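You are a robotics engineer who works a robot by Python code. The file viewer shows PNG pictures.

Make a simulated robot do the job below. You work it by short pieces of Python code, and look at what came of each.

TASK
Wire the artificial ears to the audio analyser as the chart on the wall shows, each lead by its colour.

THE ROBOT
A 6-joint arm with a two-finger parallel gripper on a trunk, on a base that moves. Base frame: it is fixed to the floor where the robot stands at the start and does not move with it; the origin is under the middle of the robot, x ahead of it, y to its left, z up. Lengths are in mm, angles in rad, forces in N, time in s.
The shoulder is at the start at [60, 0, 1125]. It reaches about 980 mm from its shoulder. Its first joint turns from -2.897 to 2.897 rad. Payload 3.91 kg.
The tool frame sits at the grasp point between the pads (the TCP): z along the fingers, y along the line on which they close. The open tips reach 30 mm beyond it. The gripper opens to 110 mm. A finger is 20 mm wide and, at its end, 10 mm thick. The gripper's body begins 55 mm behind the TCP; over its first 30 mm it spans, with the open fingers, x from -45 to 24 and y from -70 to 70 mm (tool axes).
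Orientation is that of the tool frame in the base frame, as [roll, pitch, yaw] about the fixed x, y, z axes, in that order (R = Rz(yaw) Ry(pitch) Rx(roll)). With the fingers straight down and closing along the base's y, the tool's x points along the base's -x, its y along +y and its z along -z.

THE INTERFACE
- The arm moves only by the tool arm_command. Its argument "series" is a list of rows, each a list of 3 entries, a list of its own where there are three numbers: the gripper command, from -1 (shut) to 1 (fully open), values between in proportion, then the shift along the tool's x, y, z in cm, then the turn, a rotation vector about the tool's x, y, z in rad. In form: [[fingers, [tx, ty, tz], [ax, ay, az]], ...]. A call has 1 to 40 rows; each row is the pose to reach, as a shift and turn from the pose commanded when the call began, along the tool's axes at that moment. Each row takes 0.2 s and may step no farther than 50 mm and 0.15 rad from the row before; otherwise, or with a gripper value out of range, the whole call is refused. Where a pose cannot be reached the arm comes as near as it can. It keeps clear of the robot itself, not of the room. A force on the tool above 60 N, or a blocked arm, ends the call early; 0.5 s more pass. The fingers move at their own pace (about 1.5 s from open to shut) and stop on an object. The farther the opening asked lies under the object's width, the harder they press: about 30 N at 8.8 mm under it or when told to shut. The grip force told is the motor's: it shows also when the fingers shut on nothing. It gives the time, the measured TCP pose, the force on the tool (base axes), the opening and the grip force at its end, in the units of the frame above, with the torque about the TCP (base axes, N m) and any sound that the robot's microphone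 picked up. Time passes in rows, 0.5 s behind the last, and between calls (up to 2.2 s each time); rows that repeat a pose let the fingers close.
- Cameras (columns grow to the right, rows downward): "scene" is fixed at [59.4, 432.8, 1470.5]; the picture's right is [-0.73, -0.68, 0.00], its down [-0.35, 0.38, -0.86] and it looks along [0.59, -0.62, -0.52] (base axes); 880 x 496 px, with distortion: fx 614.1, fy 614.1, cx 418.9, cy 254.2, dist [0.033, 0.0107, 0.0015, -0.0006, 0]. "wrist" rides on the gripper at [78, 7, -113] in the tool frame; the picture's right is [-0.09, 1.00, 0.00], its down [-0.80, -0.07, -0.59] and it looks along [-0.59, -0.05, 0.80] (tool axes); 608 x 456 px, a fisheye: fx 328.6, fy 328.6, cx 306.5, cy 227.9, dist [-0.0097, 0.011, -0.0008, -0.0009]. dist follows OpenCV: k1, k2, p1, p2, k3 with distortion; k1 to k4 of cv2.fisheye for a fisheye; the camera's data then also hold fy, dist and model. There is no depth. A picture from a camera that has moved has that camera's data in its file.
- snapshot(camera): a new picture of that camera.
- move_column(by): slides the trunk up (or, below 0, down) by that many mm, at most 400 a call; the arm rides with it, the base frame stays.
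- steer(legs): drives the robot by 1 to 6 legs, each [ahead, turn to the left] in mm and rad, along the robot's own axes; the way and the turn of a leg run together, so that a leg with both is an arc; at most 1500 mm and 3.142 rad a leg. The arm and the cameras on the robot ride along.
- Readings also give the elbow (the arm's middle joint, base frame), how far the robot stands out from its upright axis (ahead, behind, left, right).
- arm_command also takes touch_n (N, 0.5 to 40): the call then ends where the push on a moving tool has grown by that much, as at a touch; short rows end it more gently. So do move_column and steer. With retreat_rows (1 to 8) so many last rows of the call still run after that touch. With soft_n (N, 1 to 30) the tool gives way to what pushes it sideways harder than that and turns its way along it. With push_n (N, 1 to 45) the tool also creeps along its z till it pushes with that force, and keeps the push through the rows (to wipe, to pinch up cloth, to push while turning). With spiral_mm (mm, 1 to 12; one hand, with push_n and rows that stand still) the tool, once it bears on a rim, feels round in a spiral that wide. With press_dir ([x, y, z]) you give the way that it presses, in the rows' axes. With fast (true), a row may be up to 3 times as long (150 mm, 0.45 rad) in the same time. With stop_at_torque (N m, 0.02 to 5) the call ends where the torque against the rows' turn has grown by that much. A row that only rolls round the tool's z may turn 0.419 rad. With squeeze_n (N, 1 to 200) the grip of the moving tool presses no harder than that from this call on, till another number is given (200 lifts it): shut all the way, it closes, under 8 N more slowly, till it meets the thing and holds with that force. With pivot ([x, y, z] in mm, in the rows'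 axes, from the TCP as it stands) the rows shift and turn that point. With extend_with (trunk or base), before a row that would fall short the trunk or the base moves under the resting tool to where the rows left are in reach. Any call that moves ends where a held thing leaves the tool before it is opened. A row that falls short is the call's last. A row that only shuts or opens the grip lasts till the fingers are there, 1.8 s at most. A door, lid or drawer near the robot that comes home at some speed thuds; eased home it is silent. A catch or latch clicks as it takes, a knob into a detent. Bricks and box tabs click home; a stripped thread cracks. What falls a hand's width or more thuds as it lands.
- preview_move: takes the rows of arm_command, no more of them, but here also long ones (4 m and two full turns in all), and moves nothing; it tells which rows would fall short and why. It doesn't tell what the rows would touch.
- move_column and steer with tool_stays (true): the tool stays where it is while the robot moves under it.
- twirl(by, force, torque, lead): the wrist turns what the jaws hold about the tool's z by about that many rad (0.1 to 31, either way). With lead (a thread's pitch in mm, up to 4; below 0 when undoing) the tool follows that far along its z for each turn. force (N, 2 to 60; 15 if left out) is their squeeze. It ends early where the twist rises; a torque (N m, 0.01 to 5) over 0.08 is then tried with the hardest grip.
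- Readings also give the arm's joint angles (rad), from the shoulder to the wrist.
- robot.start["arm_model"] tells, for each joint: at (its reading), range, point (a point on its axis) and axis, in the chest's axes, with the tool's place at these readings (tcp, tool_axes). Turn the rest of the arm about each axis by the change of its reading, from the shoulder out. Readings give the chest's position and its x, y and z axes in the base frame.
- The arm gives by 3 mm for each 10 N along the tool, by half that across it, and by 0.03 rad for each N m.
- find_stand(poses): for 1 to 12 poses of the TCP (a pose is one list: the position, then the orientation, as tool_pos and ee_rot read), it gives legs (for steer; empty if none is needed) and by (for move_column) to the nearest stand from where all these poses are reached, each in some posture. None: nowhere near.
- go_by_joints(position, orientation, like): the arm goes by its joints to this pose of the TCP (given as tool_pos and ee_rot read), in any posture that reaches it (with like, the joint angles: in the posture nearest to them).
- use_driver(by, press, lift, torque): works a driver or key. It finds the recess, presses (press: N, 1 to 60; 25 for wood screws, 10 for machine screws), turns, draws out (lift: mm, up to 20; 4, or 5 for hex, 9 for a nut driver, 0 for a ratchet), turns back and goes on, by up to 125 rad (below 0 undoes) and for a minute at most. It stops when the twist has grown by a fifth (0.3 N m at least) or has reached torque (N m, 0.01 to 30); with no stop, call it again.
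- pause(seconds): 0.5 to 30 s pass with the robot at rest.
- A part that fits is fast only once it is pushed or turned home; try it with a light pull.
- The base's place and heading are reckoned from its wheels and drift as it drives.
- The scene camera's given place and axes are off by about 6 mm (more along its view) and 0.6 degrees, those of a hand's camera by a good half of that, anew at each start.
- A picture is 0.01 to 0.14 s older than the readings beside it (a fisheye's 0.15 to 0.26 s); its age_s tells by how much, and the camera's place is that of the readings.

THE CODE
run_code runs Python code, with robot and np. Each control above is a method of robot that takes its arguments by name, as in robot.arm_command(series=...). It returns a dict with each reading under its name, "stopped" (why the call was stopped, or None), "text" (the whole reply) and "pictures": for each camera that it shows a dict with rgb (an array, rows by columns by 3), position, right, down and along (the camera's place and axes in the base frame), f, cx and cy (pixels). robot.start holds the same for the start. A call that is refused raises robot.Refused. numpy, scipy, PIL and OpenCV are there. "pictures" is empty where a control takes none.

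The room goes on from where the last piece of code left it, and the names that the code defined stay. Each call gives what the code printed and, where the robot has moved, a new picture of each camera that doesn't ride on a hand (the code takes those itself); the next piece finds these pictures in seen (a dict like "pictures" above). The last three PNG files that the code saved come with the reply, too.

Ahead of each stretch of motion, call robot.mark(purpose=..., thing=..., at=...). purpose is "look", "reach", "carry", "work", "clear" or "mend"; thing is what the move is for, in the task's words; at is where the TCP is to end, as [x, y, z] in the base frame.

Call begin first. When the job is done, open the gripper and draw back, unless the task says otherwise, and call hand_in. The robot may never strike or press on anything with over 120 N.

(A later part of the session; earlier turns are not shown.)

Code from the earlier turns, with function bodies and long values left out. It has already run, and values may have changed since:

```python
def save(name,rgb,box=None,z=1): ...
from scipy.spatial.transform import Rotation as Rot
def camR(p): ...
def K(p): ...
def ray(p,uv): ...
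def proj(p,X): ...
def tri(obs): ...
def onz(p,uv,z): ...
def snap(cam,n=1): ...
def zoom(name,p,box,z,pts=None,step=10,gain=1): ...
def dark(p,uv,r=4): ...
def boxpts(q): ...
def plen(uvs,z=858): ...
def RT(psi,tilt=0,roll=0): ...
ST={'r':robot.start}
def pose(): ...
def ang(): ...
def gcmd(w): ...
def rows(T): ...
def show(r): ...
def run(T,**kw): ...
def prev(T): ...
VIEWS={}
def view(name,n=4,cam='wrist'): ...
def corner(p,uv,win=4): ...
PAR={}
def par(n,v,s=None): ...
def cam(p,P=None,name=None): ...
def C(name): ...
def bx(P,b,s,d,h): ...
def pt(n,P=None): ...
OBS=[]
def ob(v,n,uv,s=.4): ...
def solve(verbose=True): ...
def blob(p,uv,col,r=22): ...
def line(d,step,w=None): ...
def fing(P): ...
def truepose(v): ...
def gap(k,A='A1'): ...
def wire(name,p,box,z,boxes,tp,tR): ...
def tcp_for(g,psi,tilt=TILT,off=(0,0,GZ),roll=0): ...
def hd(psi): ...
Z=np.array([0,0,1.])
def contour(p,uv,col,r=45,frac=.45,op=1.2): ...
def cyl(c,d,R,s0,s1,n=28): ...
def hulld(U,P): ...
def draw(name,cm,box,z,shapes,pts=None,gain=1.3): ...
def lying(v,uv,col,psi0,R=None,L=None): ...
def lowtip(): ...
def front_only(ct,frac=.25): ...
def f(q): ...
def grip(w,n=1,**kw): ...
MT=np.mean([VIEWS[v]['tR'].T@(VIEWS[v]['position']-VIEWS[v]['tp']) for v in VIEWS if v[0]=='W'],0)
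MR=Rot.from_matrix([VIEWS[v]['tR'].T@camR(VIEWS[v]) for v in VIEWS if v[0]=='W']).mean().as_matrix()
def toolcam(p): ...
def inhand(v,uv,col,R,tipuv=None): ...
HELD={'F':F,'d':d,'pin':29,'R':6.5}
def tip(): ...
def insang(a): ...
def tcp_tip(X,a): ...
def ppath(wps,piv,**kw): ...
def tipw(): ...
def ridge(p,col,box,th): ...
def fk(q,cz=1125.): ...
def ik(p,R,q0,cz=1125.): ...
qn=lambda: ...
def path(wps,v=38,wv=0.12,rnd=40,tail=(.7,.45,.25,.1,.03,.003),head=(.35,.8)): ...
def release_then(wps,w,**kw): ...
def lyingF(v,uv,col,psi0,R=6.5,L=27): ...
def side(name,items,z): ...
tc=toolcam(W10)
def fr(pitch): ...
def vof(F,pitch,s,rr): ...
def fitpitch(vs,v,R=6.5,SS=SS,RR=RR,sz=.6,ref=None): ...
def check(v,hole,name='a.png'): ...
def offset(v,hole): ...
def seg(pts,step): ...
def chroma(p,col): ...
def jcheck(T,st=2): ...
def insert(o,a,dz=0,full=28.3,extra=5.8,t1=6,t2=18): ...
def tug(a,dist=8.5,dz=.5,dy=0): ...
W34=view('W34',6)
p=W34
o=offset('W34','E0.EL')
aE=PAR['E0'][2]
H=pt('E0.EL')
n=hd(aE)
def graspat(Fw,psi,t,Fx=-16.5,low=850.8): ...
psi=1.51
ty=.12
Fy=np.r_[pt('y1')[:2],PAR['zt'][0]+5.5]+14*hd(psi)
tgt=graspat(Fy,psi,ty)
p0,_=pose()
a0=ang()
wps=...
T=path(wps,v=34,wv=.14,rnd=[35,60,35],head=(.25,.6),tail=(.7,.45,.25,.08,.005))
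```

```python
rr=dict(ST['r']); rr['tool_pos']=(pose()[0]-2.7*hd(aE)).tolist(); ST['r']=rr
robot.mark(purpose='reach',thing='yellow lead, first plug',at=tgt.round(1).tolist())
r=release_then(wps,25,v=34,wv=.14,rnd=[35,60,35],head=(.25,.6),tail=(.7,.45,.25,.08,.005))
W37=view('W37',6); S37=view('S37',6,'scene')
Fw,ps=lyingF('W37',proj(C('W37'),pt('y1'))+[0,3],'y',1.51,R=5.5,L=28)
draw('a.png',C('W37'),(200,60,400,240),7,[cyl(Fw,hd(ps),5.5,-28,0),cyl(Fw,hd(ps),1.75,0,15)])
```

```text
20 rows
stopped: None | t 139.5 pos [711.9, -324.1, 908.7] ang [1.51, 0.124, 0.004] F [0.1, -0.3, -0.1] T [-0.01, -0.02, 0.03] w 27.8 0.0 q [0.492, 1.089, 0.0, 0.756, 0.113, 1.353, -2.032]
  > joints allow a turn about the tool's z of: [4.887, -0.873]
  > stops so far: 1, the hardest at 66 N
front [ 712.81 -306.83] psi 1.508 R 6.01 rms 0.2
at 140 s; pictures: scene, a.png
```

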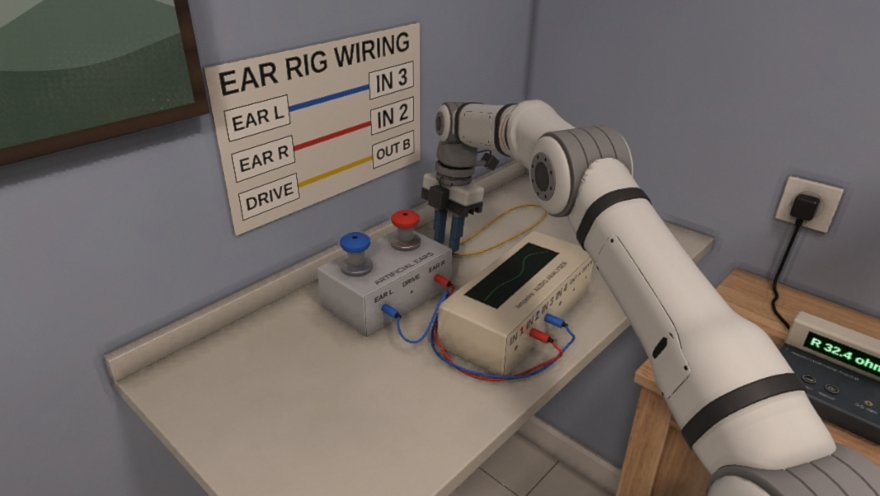

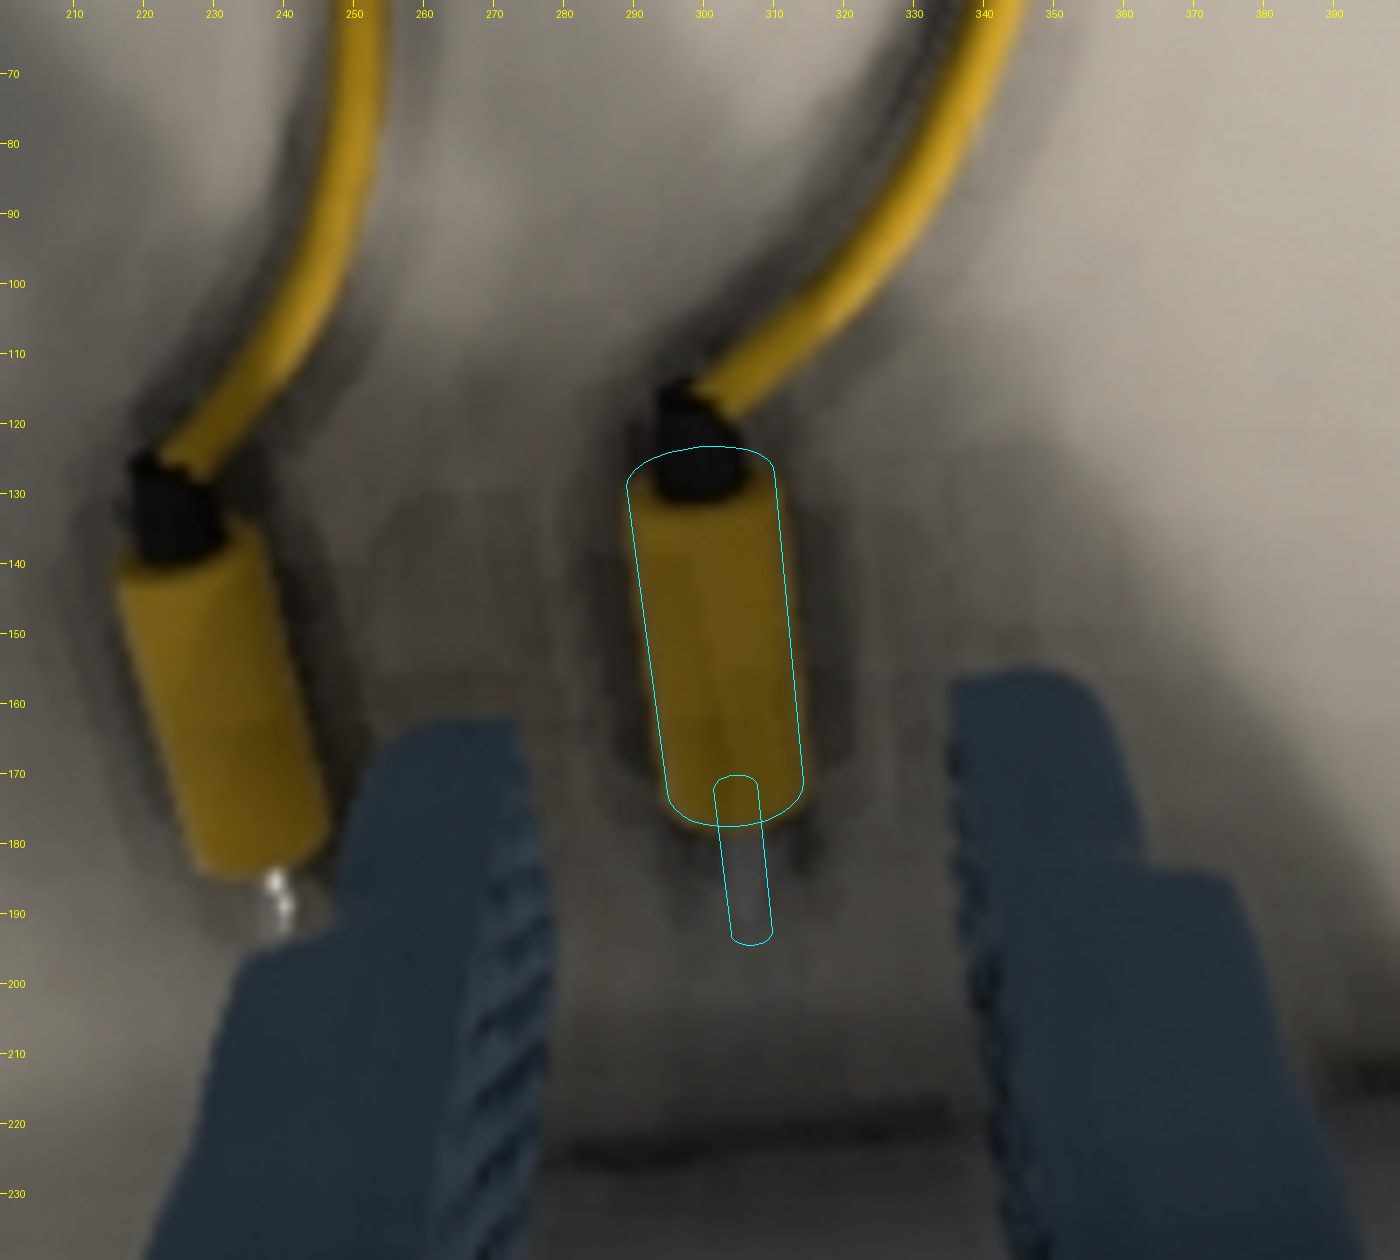

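```python
psi=ps; tgt=graspat(Fw,psi,ty); print(tgt)
r=run(path([(tgt+14*Z,(psi,ty),25),(tgt,(psi,ty),21)],v=5,wv=.03,rnd=8,tail=(.6,.3,.1),head=(.6,)),touch_n=3)
print(lowtip())
if abs(pose()[0][2]-tgt[2])<2.5:
    r=grip(0,2)
W38=view('W38',10)
F,d=inhand('W38',(306,190),'y',5.5)
draw('a.png',toolcam(W38),(270,135,345,250),10,[cyl(F,d,5.5,-28,0),cyl(F,d,1.75,0,15)],gain=2.2)
zoom('b.png',W38,(270,135,345,250),10,gain=2.2)
```

```text
[ 711.58 -326.31  881.78]
stopped: None | t 141.5 pos [711.5, -326.0, 882.8] ang [1.512, 0.12, 0.002] F [-0.6, 0.2, 0.2] T [-0.04, -0.02, -0.02] w 20.8 0.0 q [0.494, 1.114, 0.0, 0.778, 0.113, 1.302, -2.039]
  > joints allow a turn about the tool's z of: [5.061, -0.873]
  > stops so far: 1, the hardest at 66 N
851.8022121505285
stopped: None | t 142.5 pos [711.8, -326.0, 882.5] ang [1.513, 0.117, -0.004] F [0.2, -0.2, 1.0] T [0.02, -0.01, -0.01] w 10.3 30.0 q [0.494, 1.11, 0.0, 0.785, 0.112, 1.293, -2.039]
  > mean force: [0.12, 0.19, 0.65]
  > joints allow a turn about the tool's z of: [5.061, -0.873]
  > stops so far: 1, the hardest at 66 N
F [-17.    -0.21  27.01] d [-0.993, -0.026, 0.117] R 5.81 rms 0.31
at 143 s; pictures: scene, a.png, b.png
```

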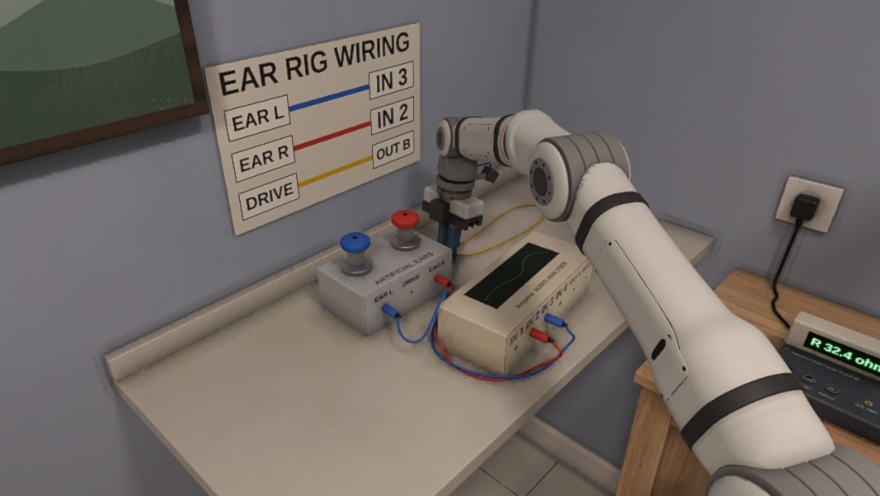

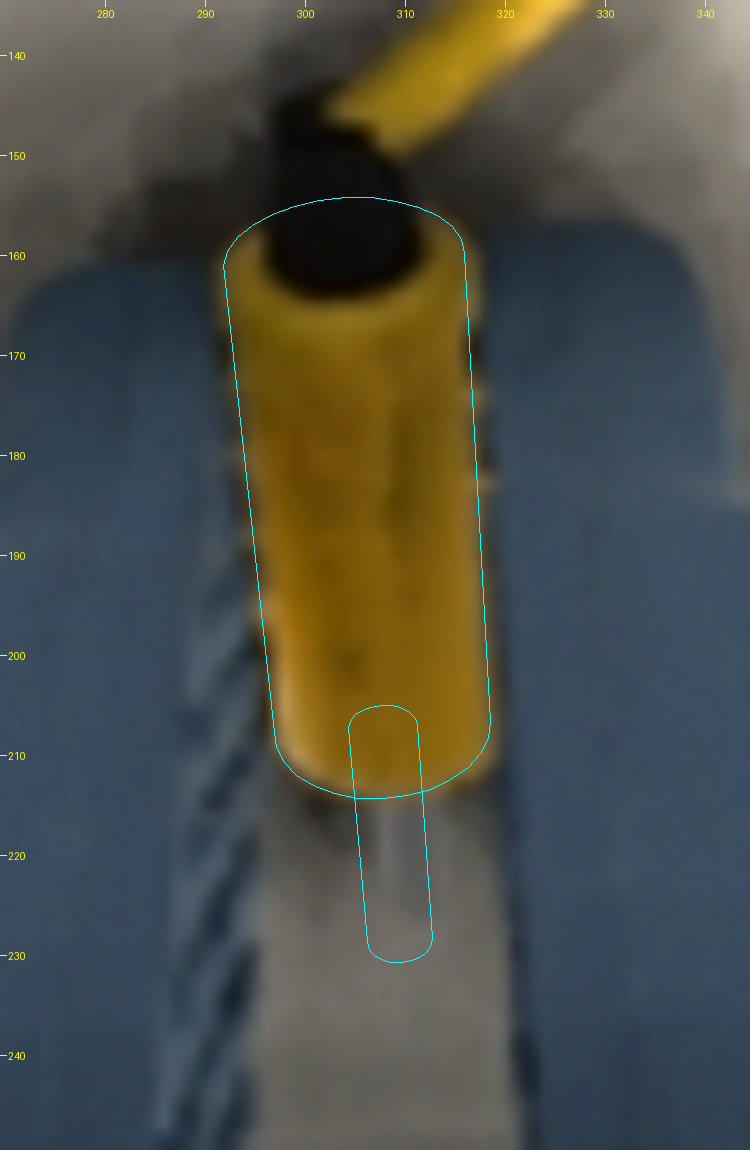

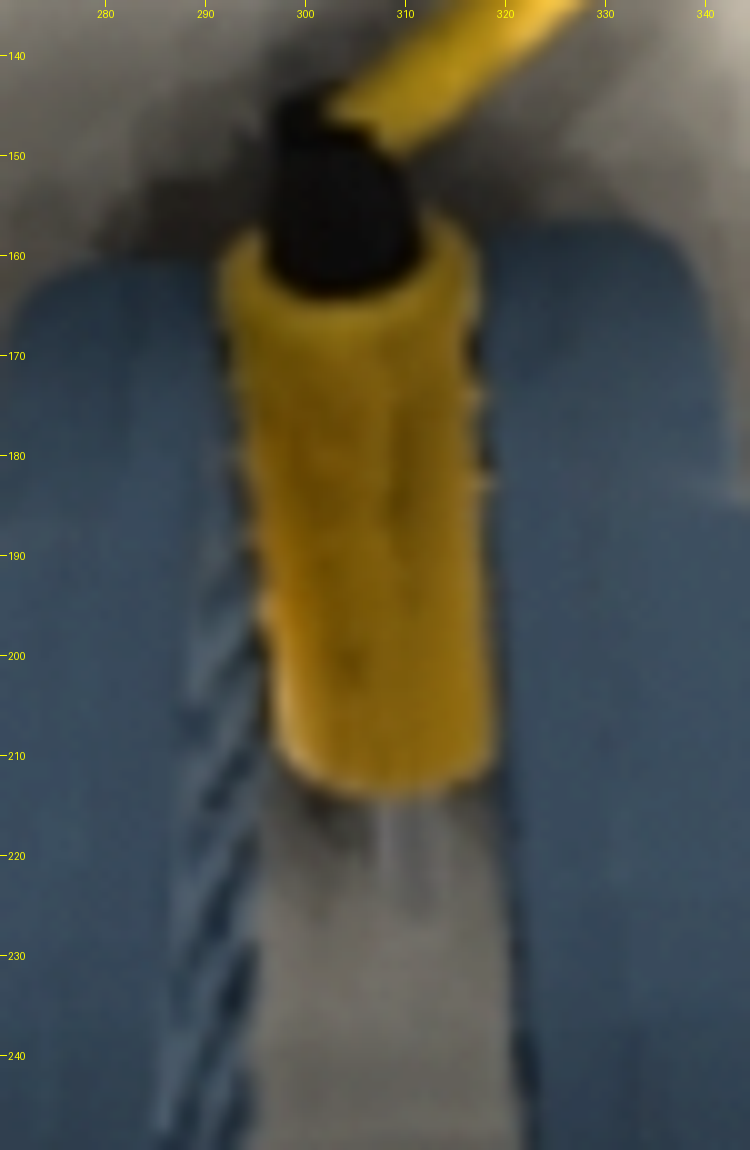

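```python
F=np.array([F[0],.4,F[2]]); d=fr(.118)[0]; HELD.update(F=F,d=d,pin=14.5,R=5.5,r=1.75); print(proj(tc,F+13.5*d))
aA=PAR['A2'][2]; A=insang(aA); H=pt('A2.OB'); pre=tcp_tip(H-7*hd(aA)+.3*Z,aA); print(A,H,pre)
p0,_=pose()
wps=[(p0+[-6,-8,60],(1.49,ty),0),((620,-440,965),(1.15,ty),0),((500,-490,945),(.65,ty),0),((412,-455,922),(.2,ty),0),(pre+[-6,-16,2],A,0),(pre,A,0)]
T=path(wps,v=28,wv=.13,rnd=[30,60,50,35,10],head=(.3,.7),tail=(.7,.45,.3,.18,.08,.02,.002)); prev(T)
robot.mark(purpose='carry',thing='yellow lead, first plug, to OUT B',at=pre.round(1).tolist())
r=run(T); print(tipw()-H)
W39=view('W39',10); S39=view('S39',6,'scene'); check('W39','A2.OB')
```

```text
[311.1  227.15]
(np.float64(0.09278409976599424), np.float64(0.118)) [ 461.08 -390.88  889.91] [ 419.74 -395.13  915.03]
23 rows: every row is in reach
stopped: None | t 147.2 pos [419.4, -395.7, 915.1] ang [0.096, 0.118, -0.001] F [0.5, -0.5, -0.9] T [0.01, -0.03, 0.01] w 10.2 29.5 q [0.869, 0.52, 0.0, 1.834, 0.145, 0.726, -1.073]
  > joints allow a turn about the tool's z of: [4.014, -1.92]
  > stops so far: 1, the hardest at 66 N
[-7.31 -1.14  0.37]
at 147 s; pictures: scene, a.png, b.png
```

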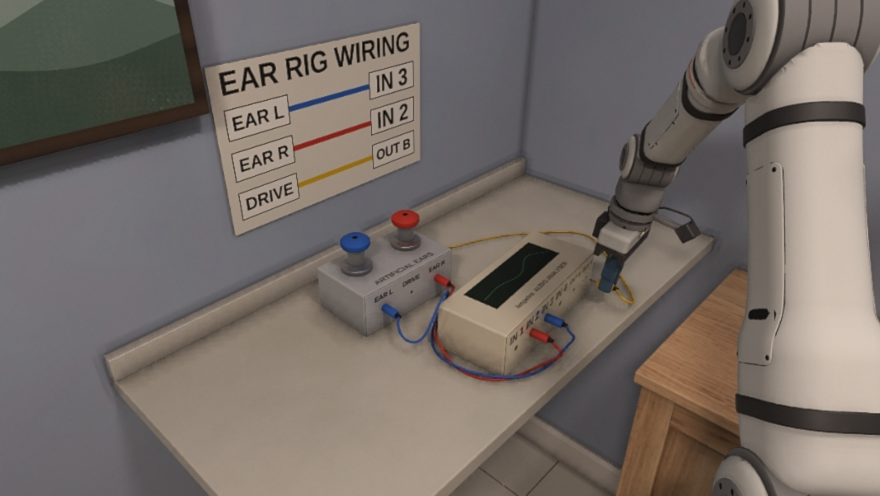

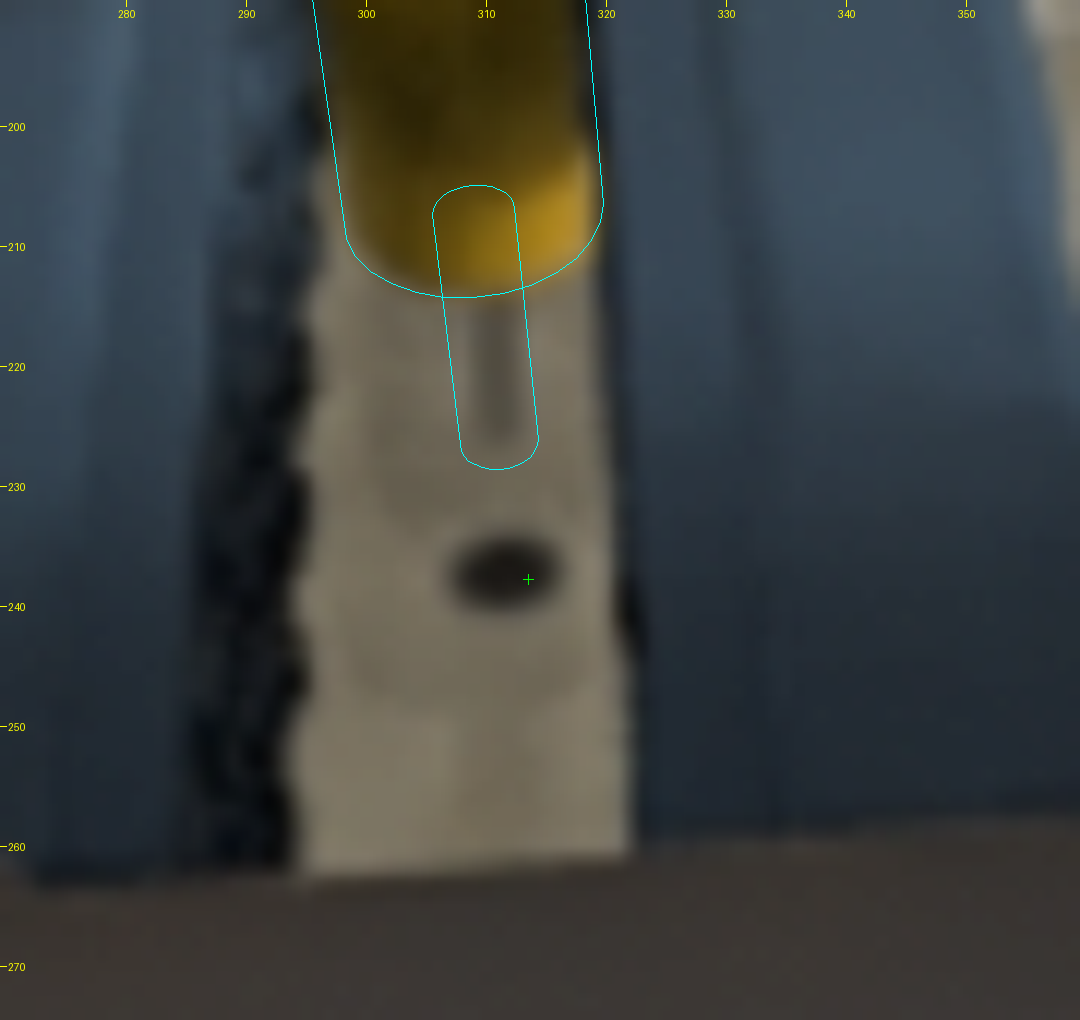

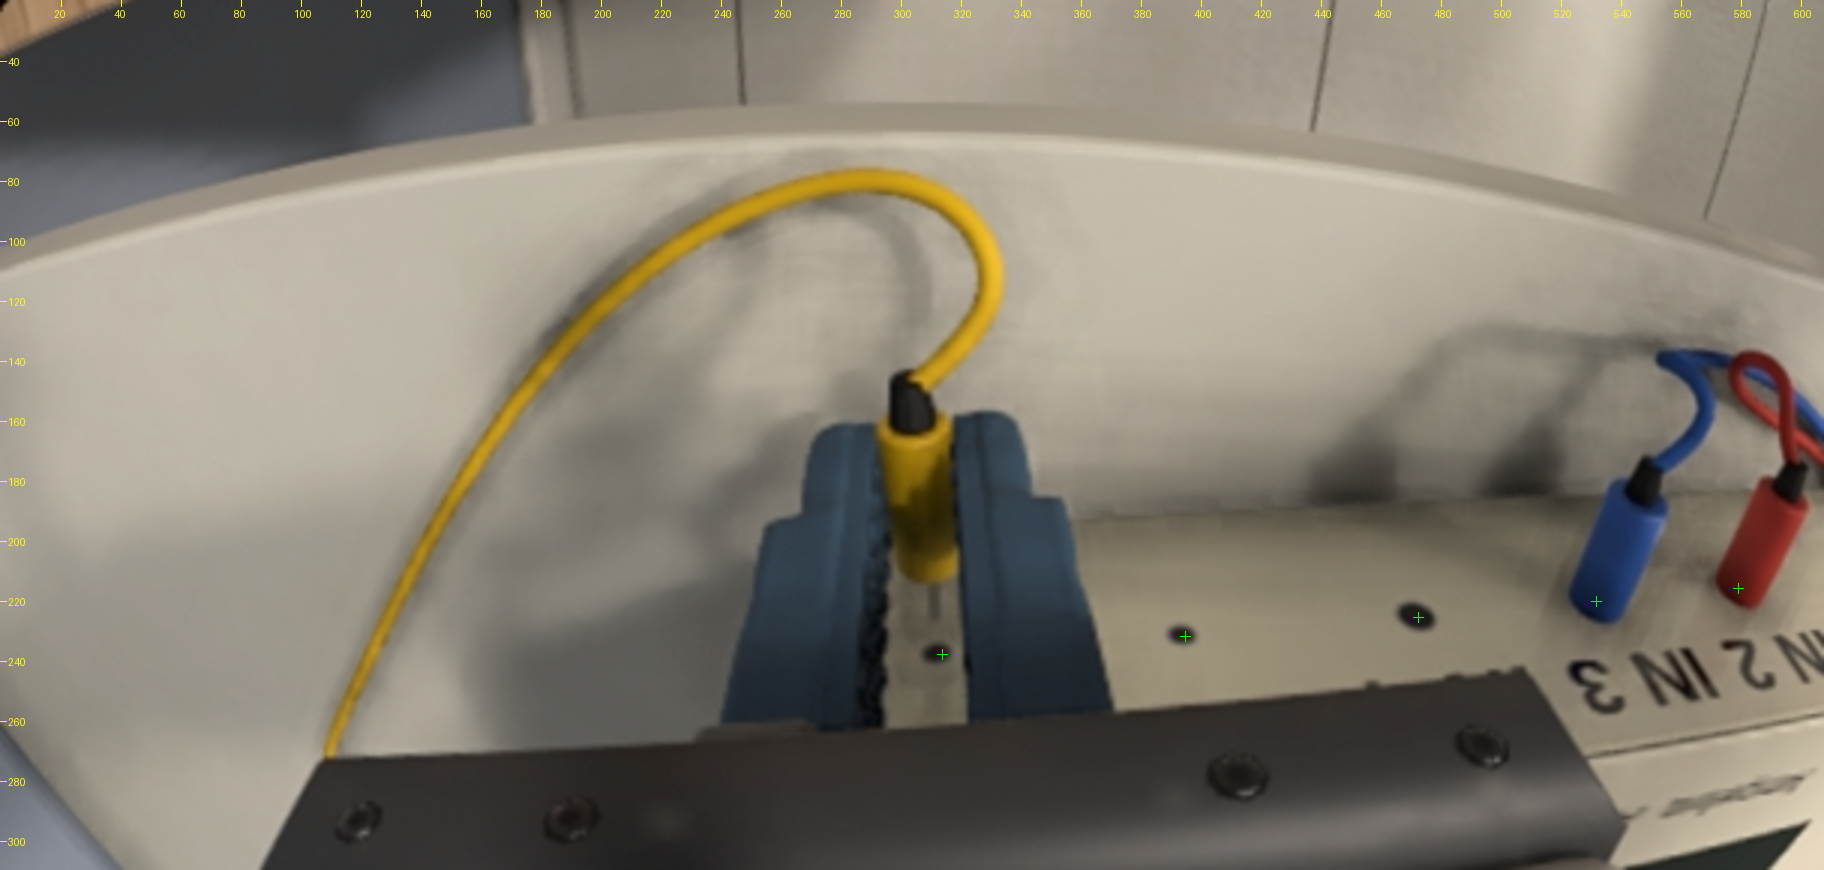

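```python
for k,rr in [('IN4',9),('OA',7)]: ob('W39','A2.'+k,dark(W39,proj(C('W39'),pt('A2.'+k))-[1,0],rr),.25)
ob('W39','A2.OB',dark(W39,(311.6,237.3),6),.25); par('v_W39',np.zeros(6),[.8]*3+[.002]*3); solve(False)
o=offset('W39','A2.OB'); print(o,PAR['A2'].tolist(),'by readings',pt('A2.OB')-tipw(),OBS[-1])
aA=PAR['A2'][2]; H=pt('A2.OB'); n=hd(aA); pa=pose()[0]
robot.mark(purpose='work',thing='yellow plug into OUT B',at=tcp_tip(H+14*n,aA).round(1).tolist())
lat=o[1]*hd(aA+np.pi/2)+(o[2]+1.5)*Z
r=run(seg([max(o[0]-5,1)*n+lat,(o[0]+4)*n+lat],[1.5,1.0]),touch_n=4); dep=(pose()[0]-pa)@n-o[0]; print('depth',dep)
W40=view('W40',6); check('W40','A2.OB')
```

```text
cost 42.10217715005459 n 112
[ 7.38 -0.36  0.06] [436.8631872451635, -130.7136260533769, 0.09221244418587855] by readings [ 7.2   0.67 -0.36] ('W39', 'A2.OB', array([311.63, 237.25]), 0.25)
stopped: None | t 149.7 pos [430.4, -395.3, 917.1] ang [0.098, 0.115, -0.002] F [-3.5, -1.3, 0.8] T [-0.02, 0.04, -0.04] w 10.2 30.0 q [0.852, 0.532, 0.0, 1.808, 0.138, 0.738, -1.047]
  > joints allow a turn about the tool's z of: [4.014, -1.92]
  > stops so far: 1, the hardest at 66 N
depth 3.614137511614252
at 150 s; pictures: scene, a.png, b.png
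```

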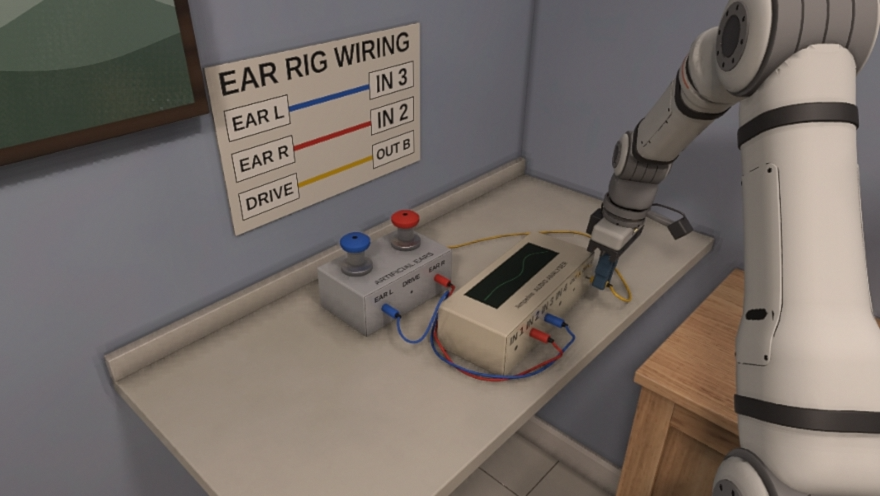

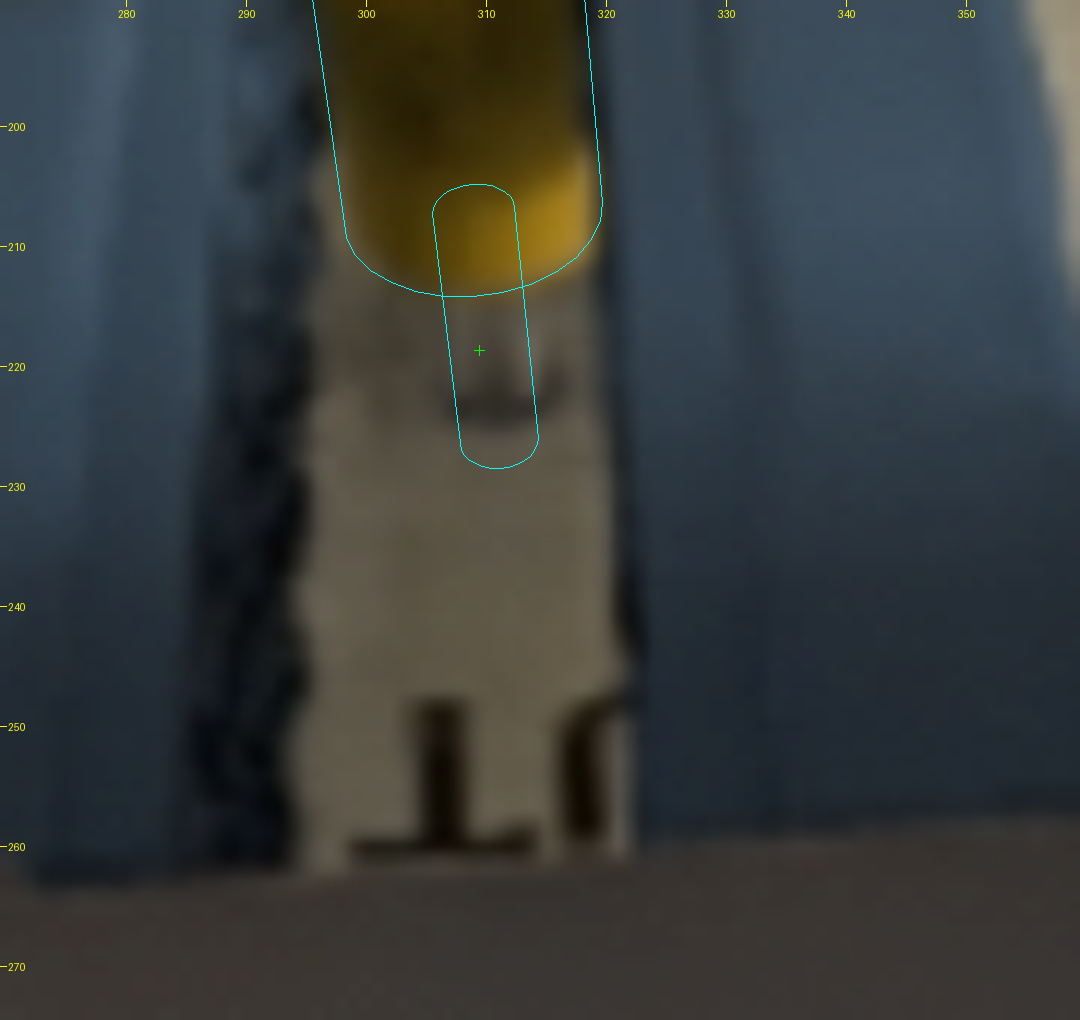

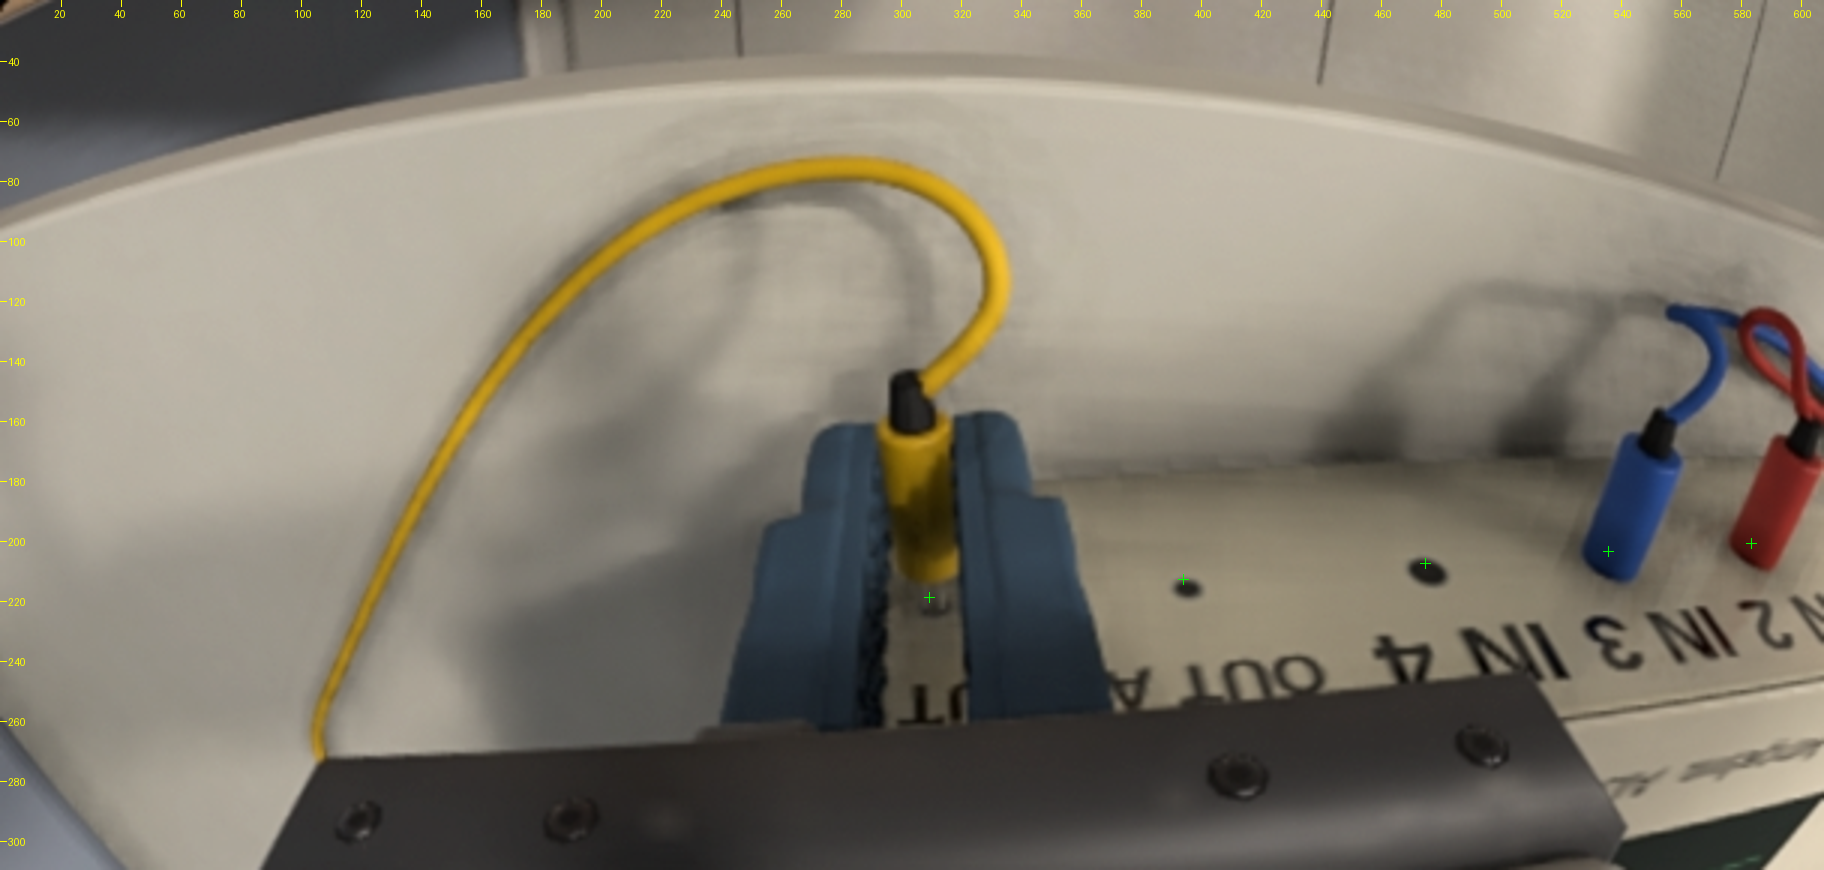

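```python
r=run(seg([12*n],[.9]),touch_n=9); dep=(pose()[0]-pa)@n-o[0]; print('depth',dep)
W41=view('W41',6); check('W41','A2.OB'); S41=view('S41',4,'scene')
print([corner(S41,proj(C('S'),pt('A2.'+k)),3)-corner(S39,proj(C('S'),pt('A2.'+k)),3) for k in('sbr','sfr','sfl')])
```

```text
stopped: stopped in row 13: the force on the tool changed by as much as was asked; the commanded pose now lies on the row's line, as far along as the tool got | t 152.8 pos [437.6, -395.5, 916.9] ang [0.096, 0.107, 0.002] F [-3.2, -0.8, 0.2] T [-0.06, 0.08, -0.05] w 10.2 30.3 q [0.84, 0.541, 0.0, 1.791, 0.126, 0.75, -1.025]
  > joints allow a turn about the tool's z of: [4.014, -1.92]
  > stops so far: 1, the hardest at 66 N
  > stopped in row 13: the force on the tool changed by as much as was asked; the commanded pose now lies on the row's line, as far along as the tool got
depth 10.765131547500022
[array([0.03, 0.  ]), array([0.01, 0.01]), array([0.01, 0.01])]
at 153 s; pictures: scene, a.png, b.png
```

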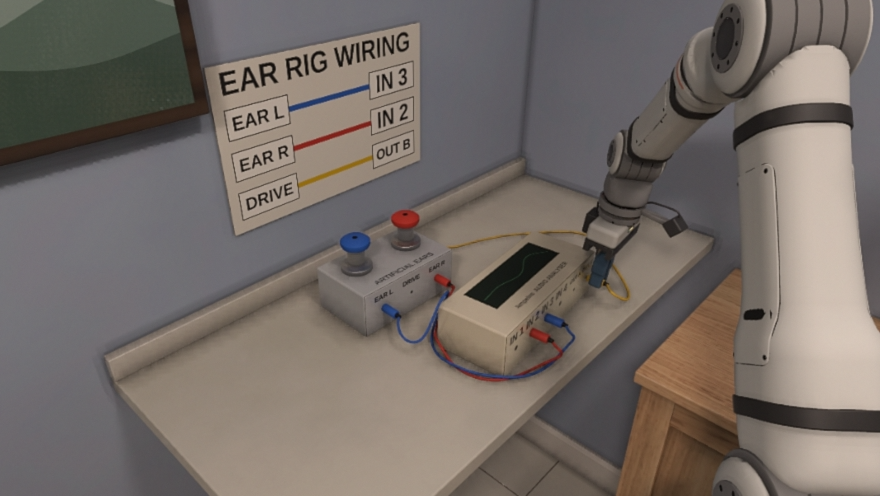

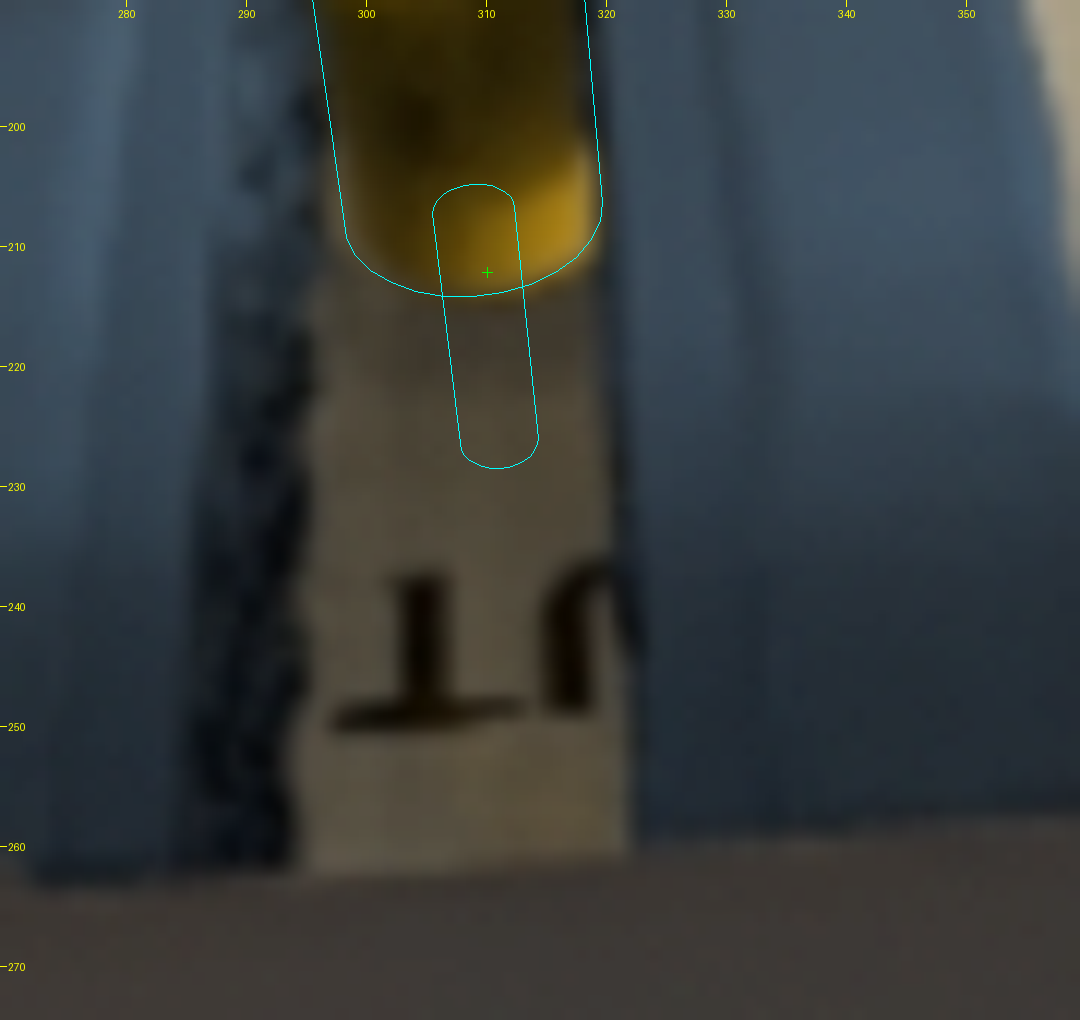

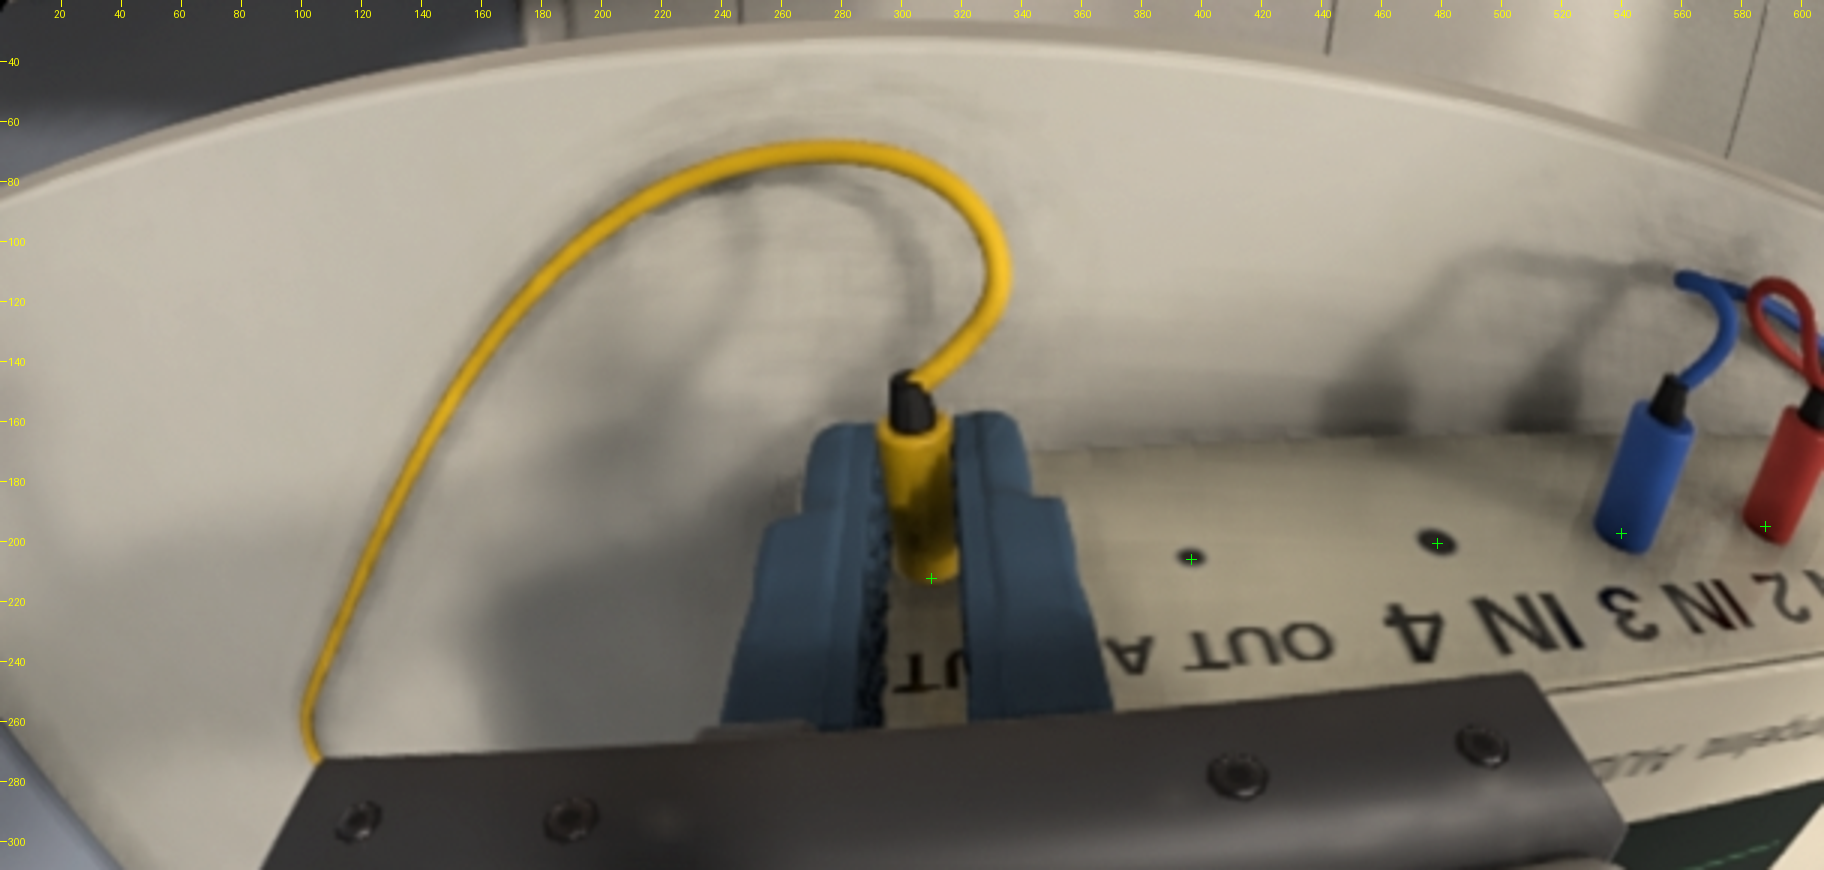

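```python
r=run(seg([7*n],[.8]),touch_n=14); dep=(pose()[0]-pa)@n-o[0]; print('depth',dep)
W42=view('W42',6); check('W42','A2.OB'); S42=view('S42',4,'scene')
print([corner(S42,proj(C('S'),pt('A2.'+k)),3)-corner(S39,proj(C('S'),pt('A2.'+k)),3) for k in('sbr','sfr','sfl')])
print([dark(VIEWS[v],proj(C(v),pt('A2.OA')),8) for v in('W41','W42')])
```

```text
stopped: None | t 154.8 pos [441.4, -395.1, 917.1] ang [0.094, 0.109, -0.002] F [-9.5, -3.6, 0.3] T [-0.1, 0.21, -0.05] w 10.2 30.1 q [0.834, 0.545, 0.0, 1.787, 0.127, 0.747, -1.018]
  > joints allow a turn about the tool's z of: [4.014, -1.92]
  > heard: snap
  > stops so far: 1, the hardest at 66 N
depth 14.585819762943501
[array([-0.03,  0.  ]), array([-0.01, -0.  ]), array([-0., -0.])]
[array([396.6 , 205.28]), array([397.09, 200.87])]
at 155 s; pictures: scene, a.png, b.png
```

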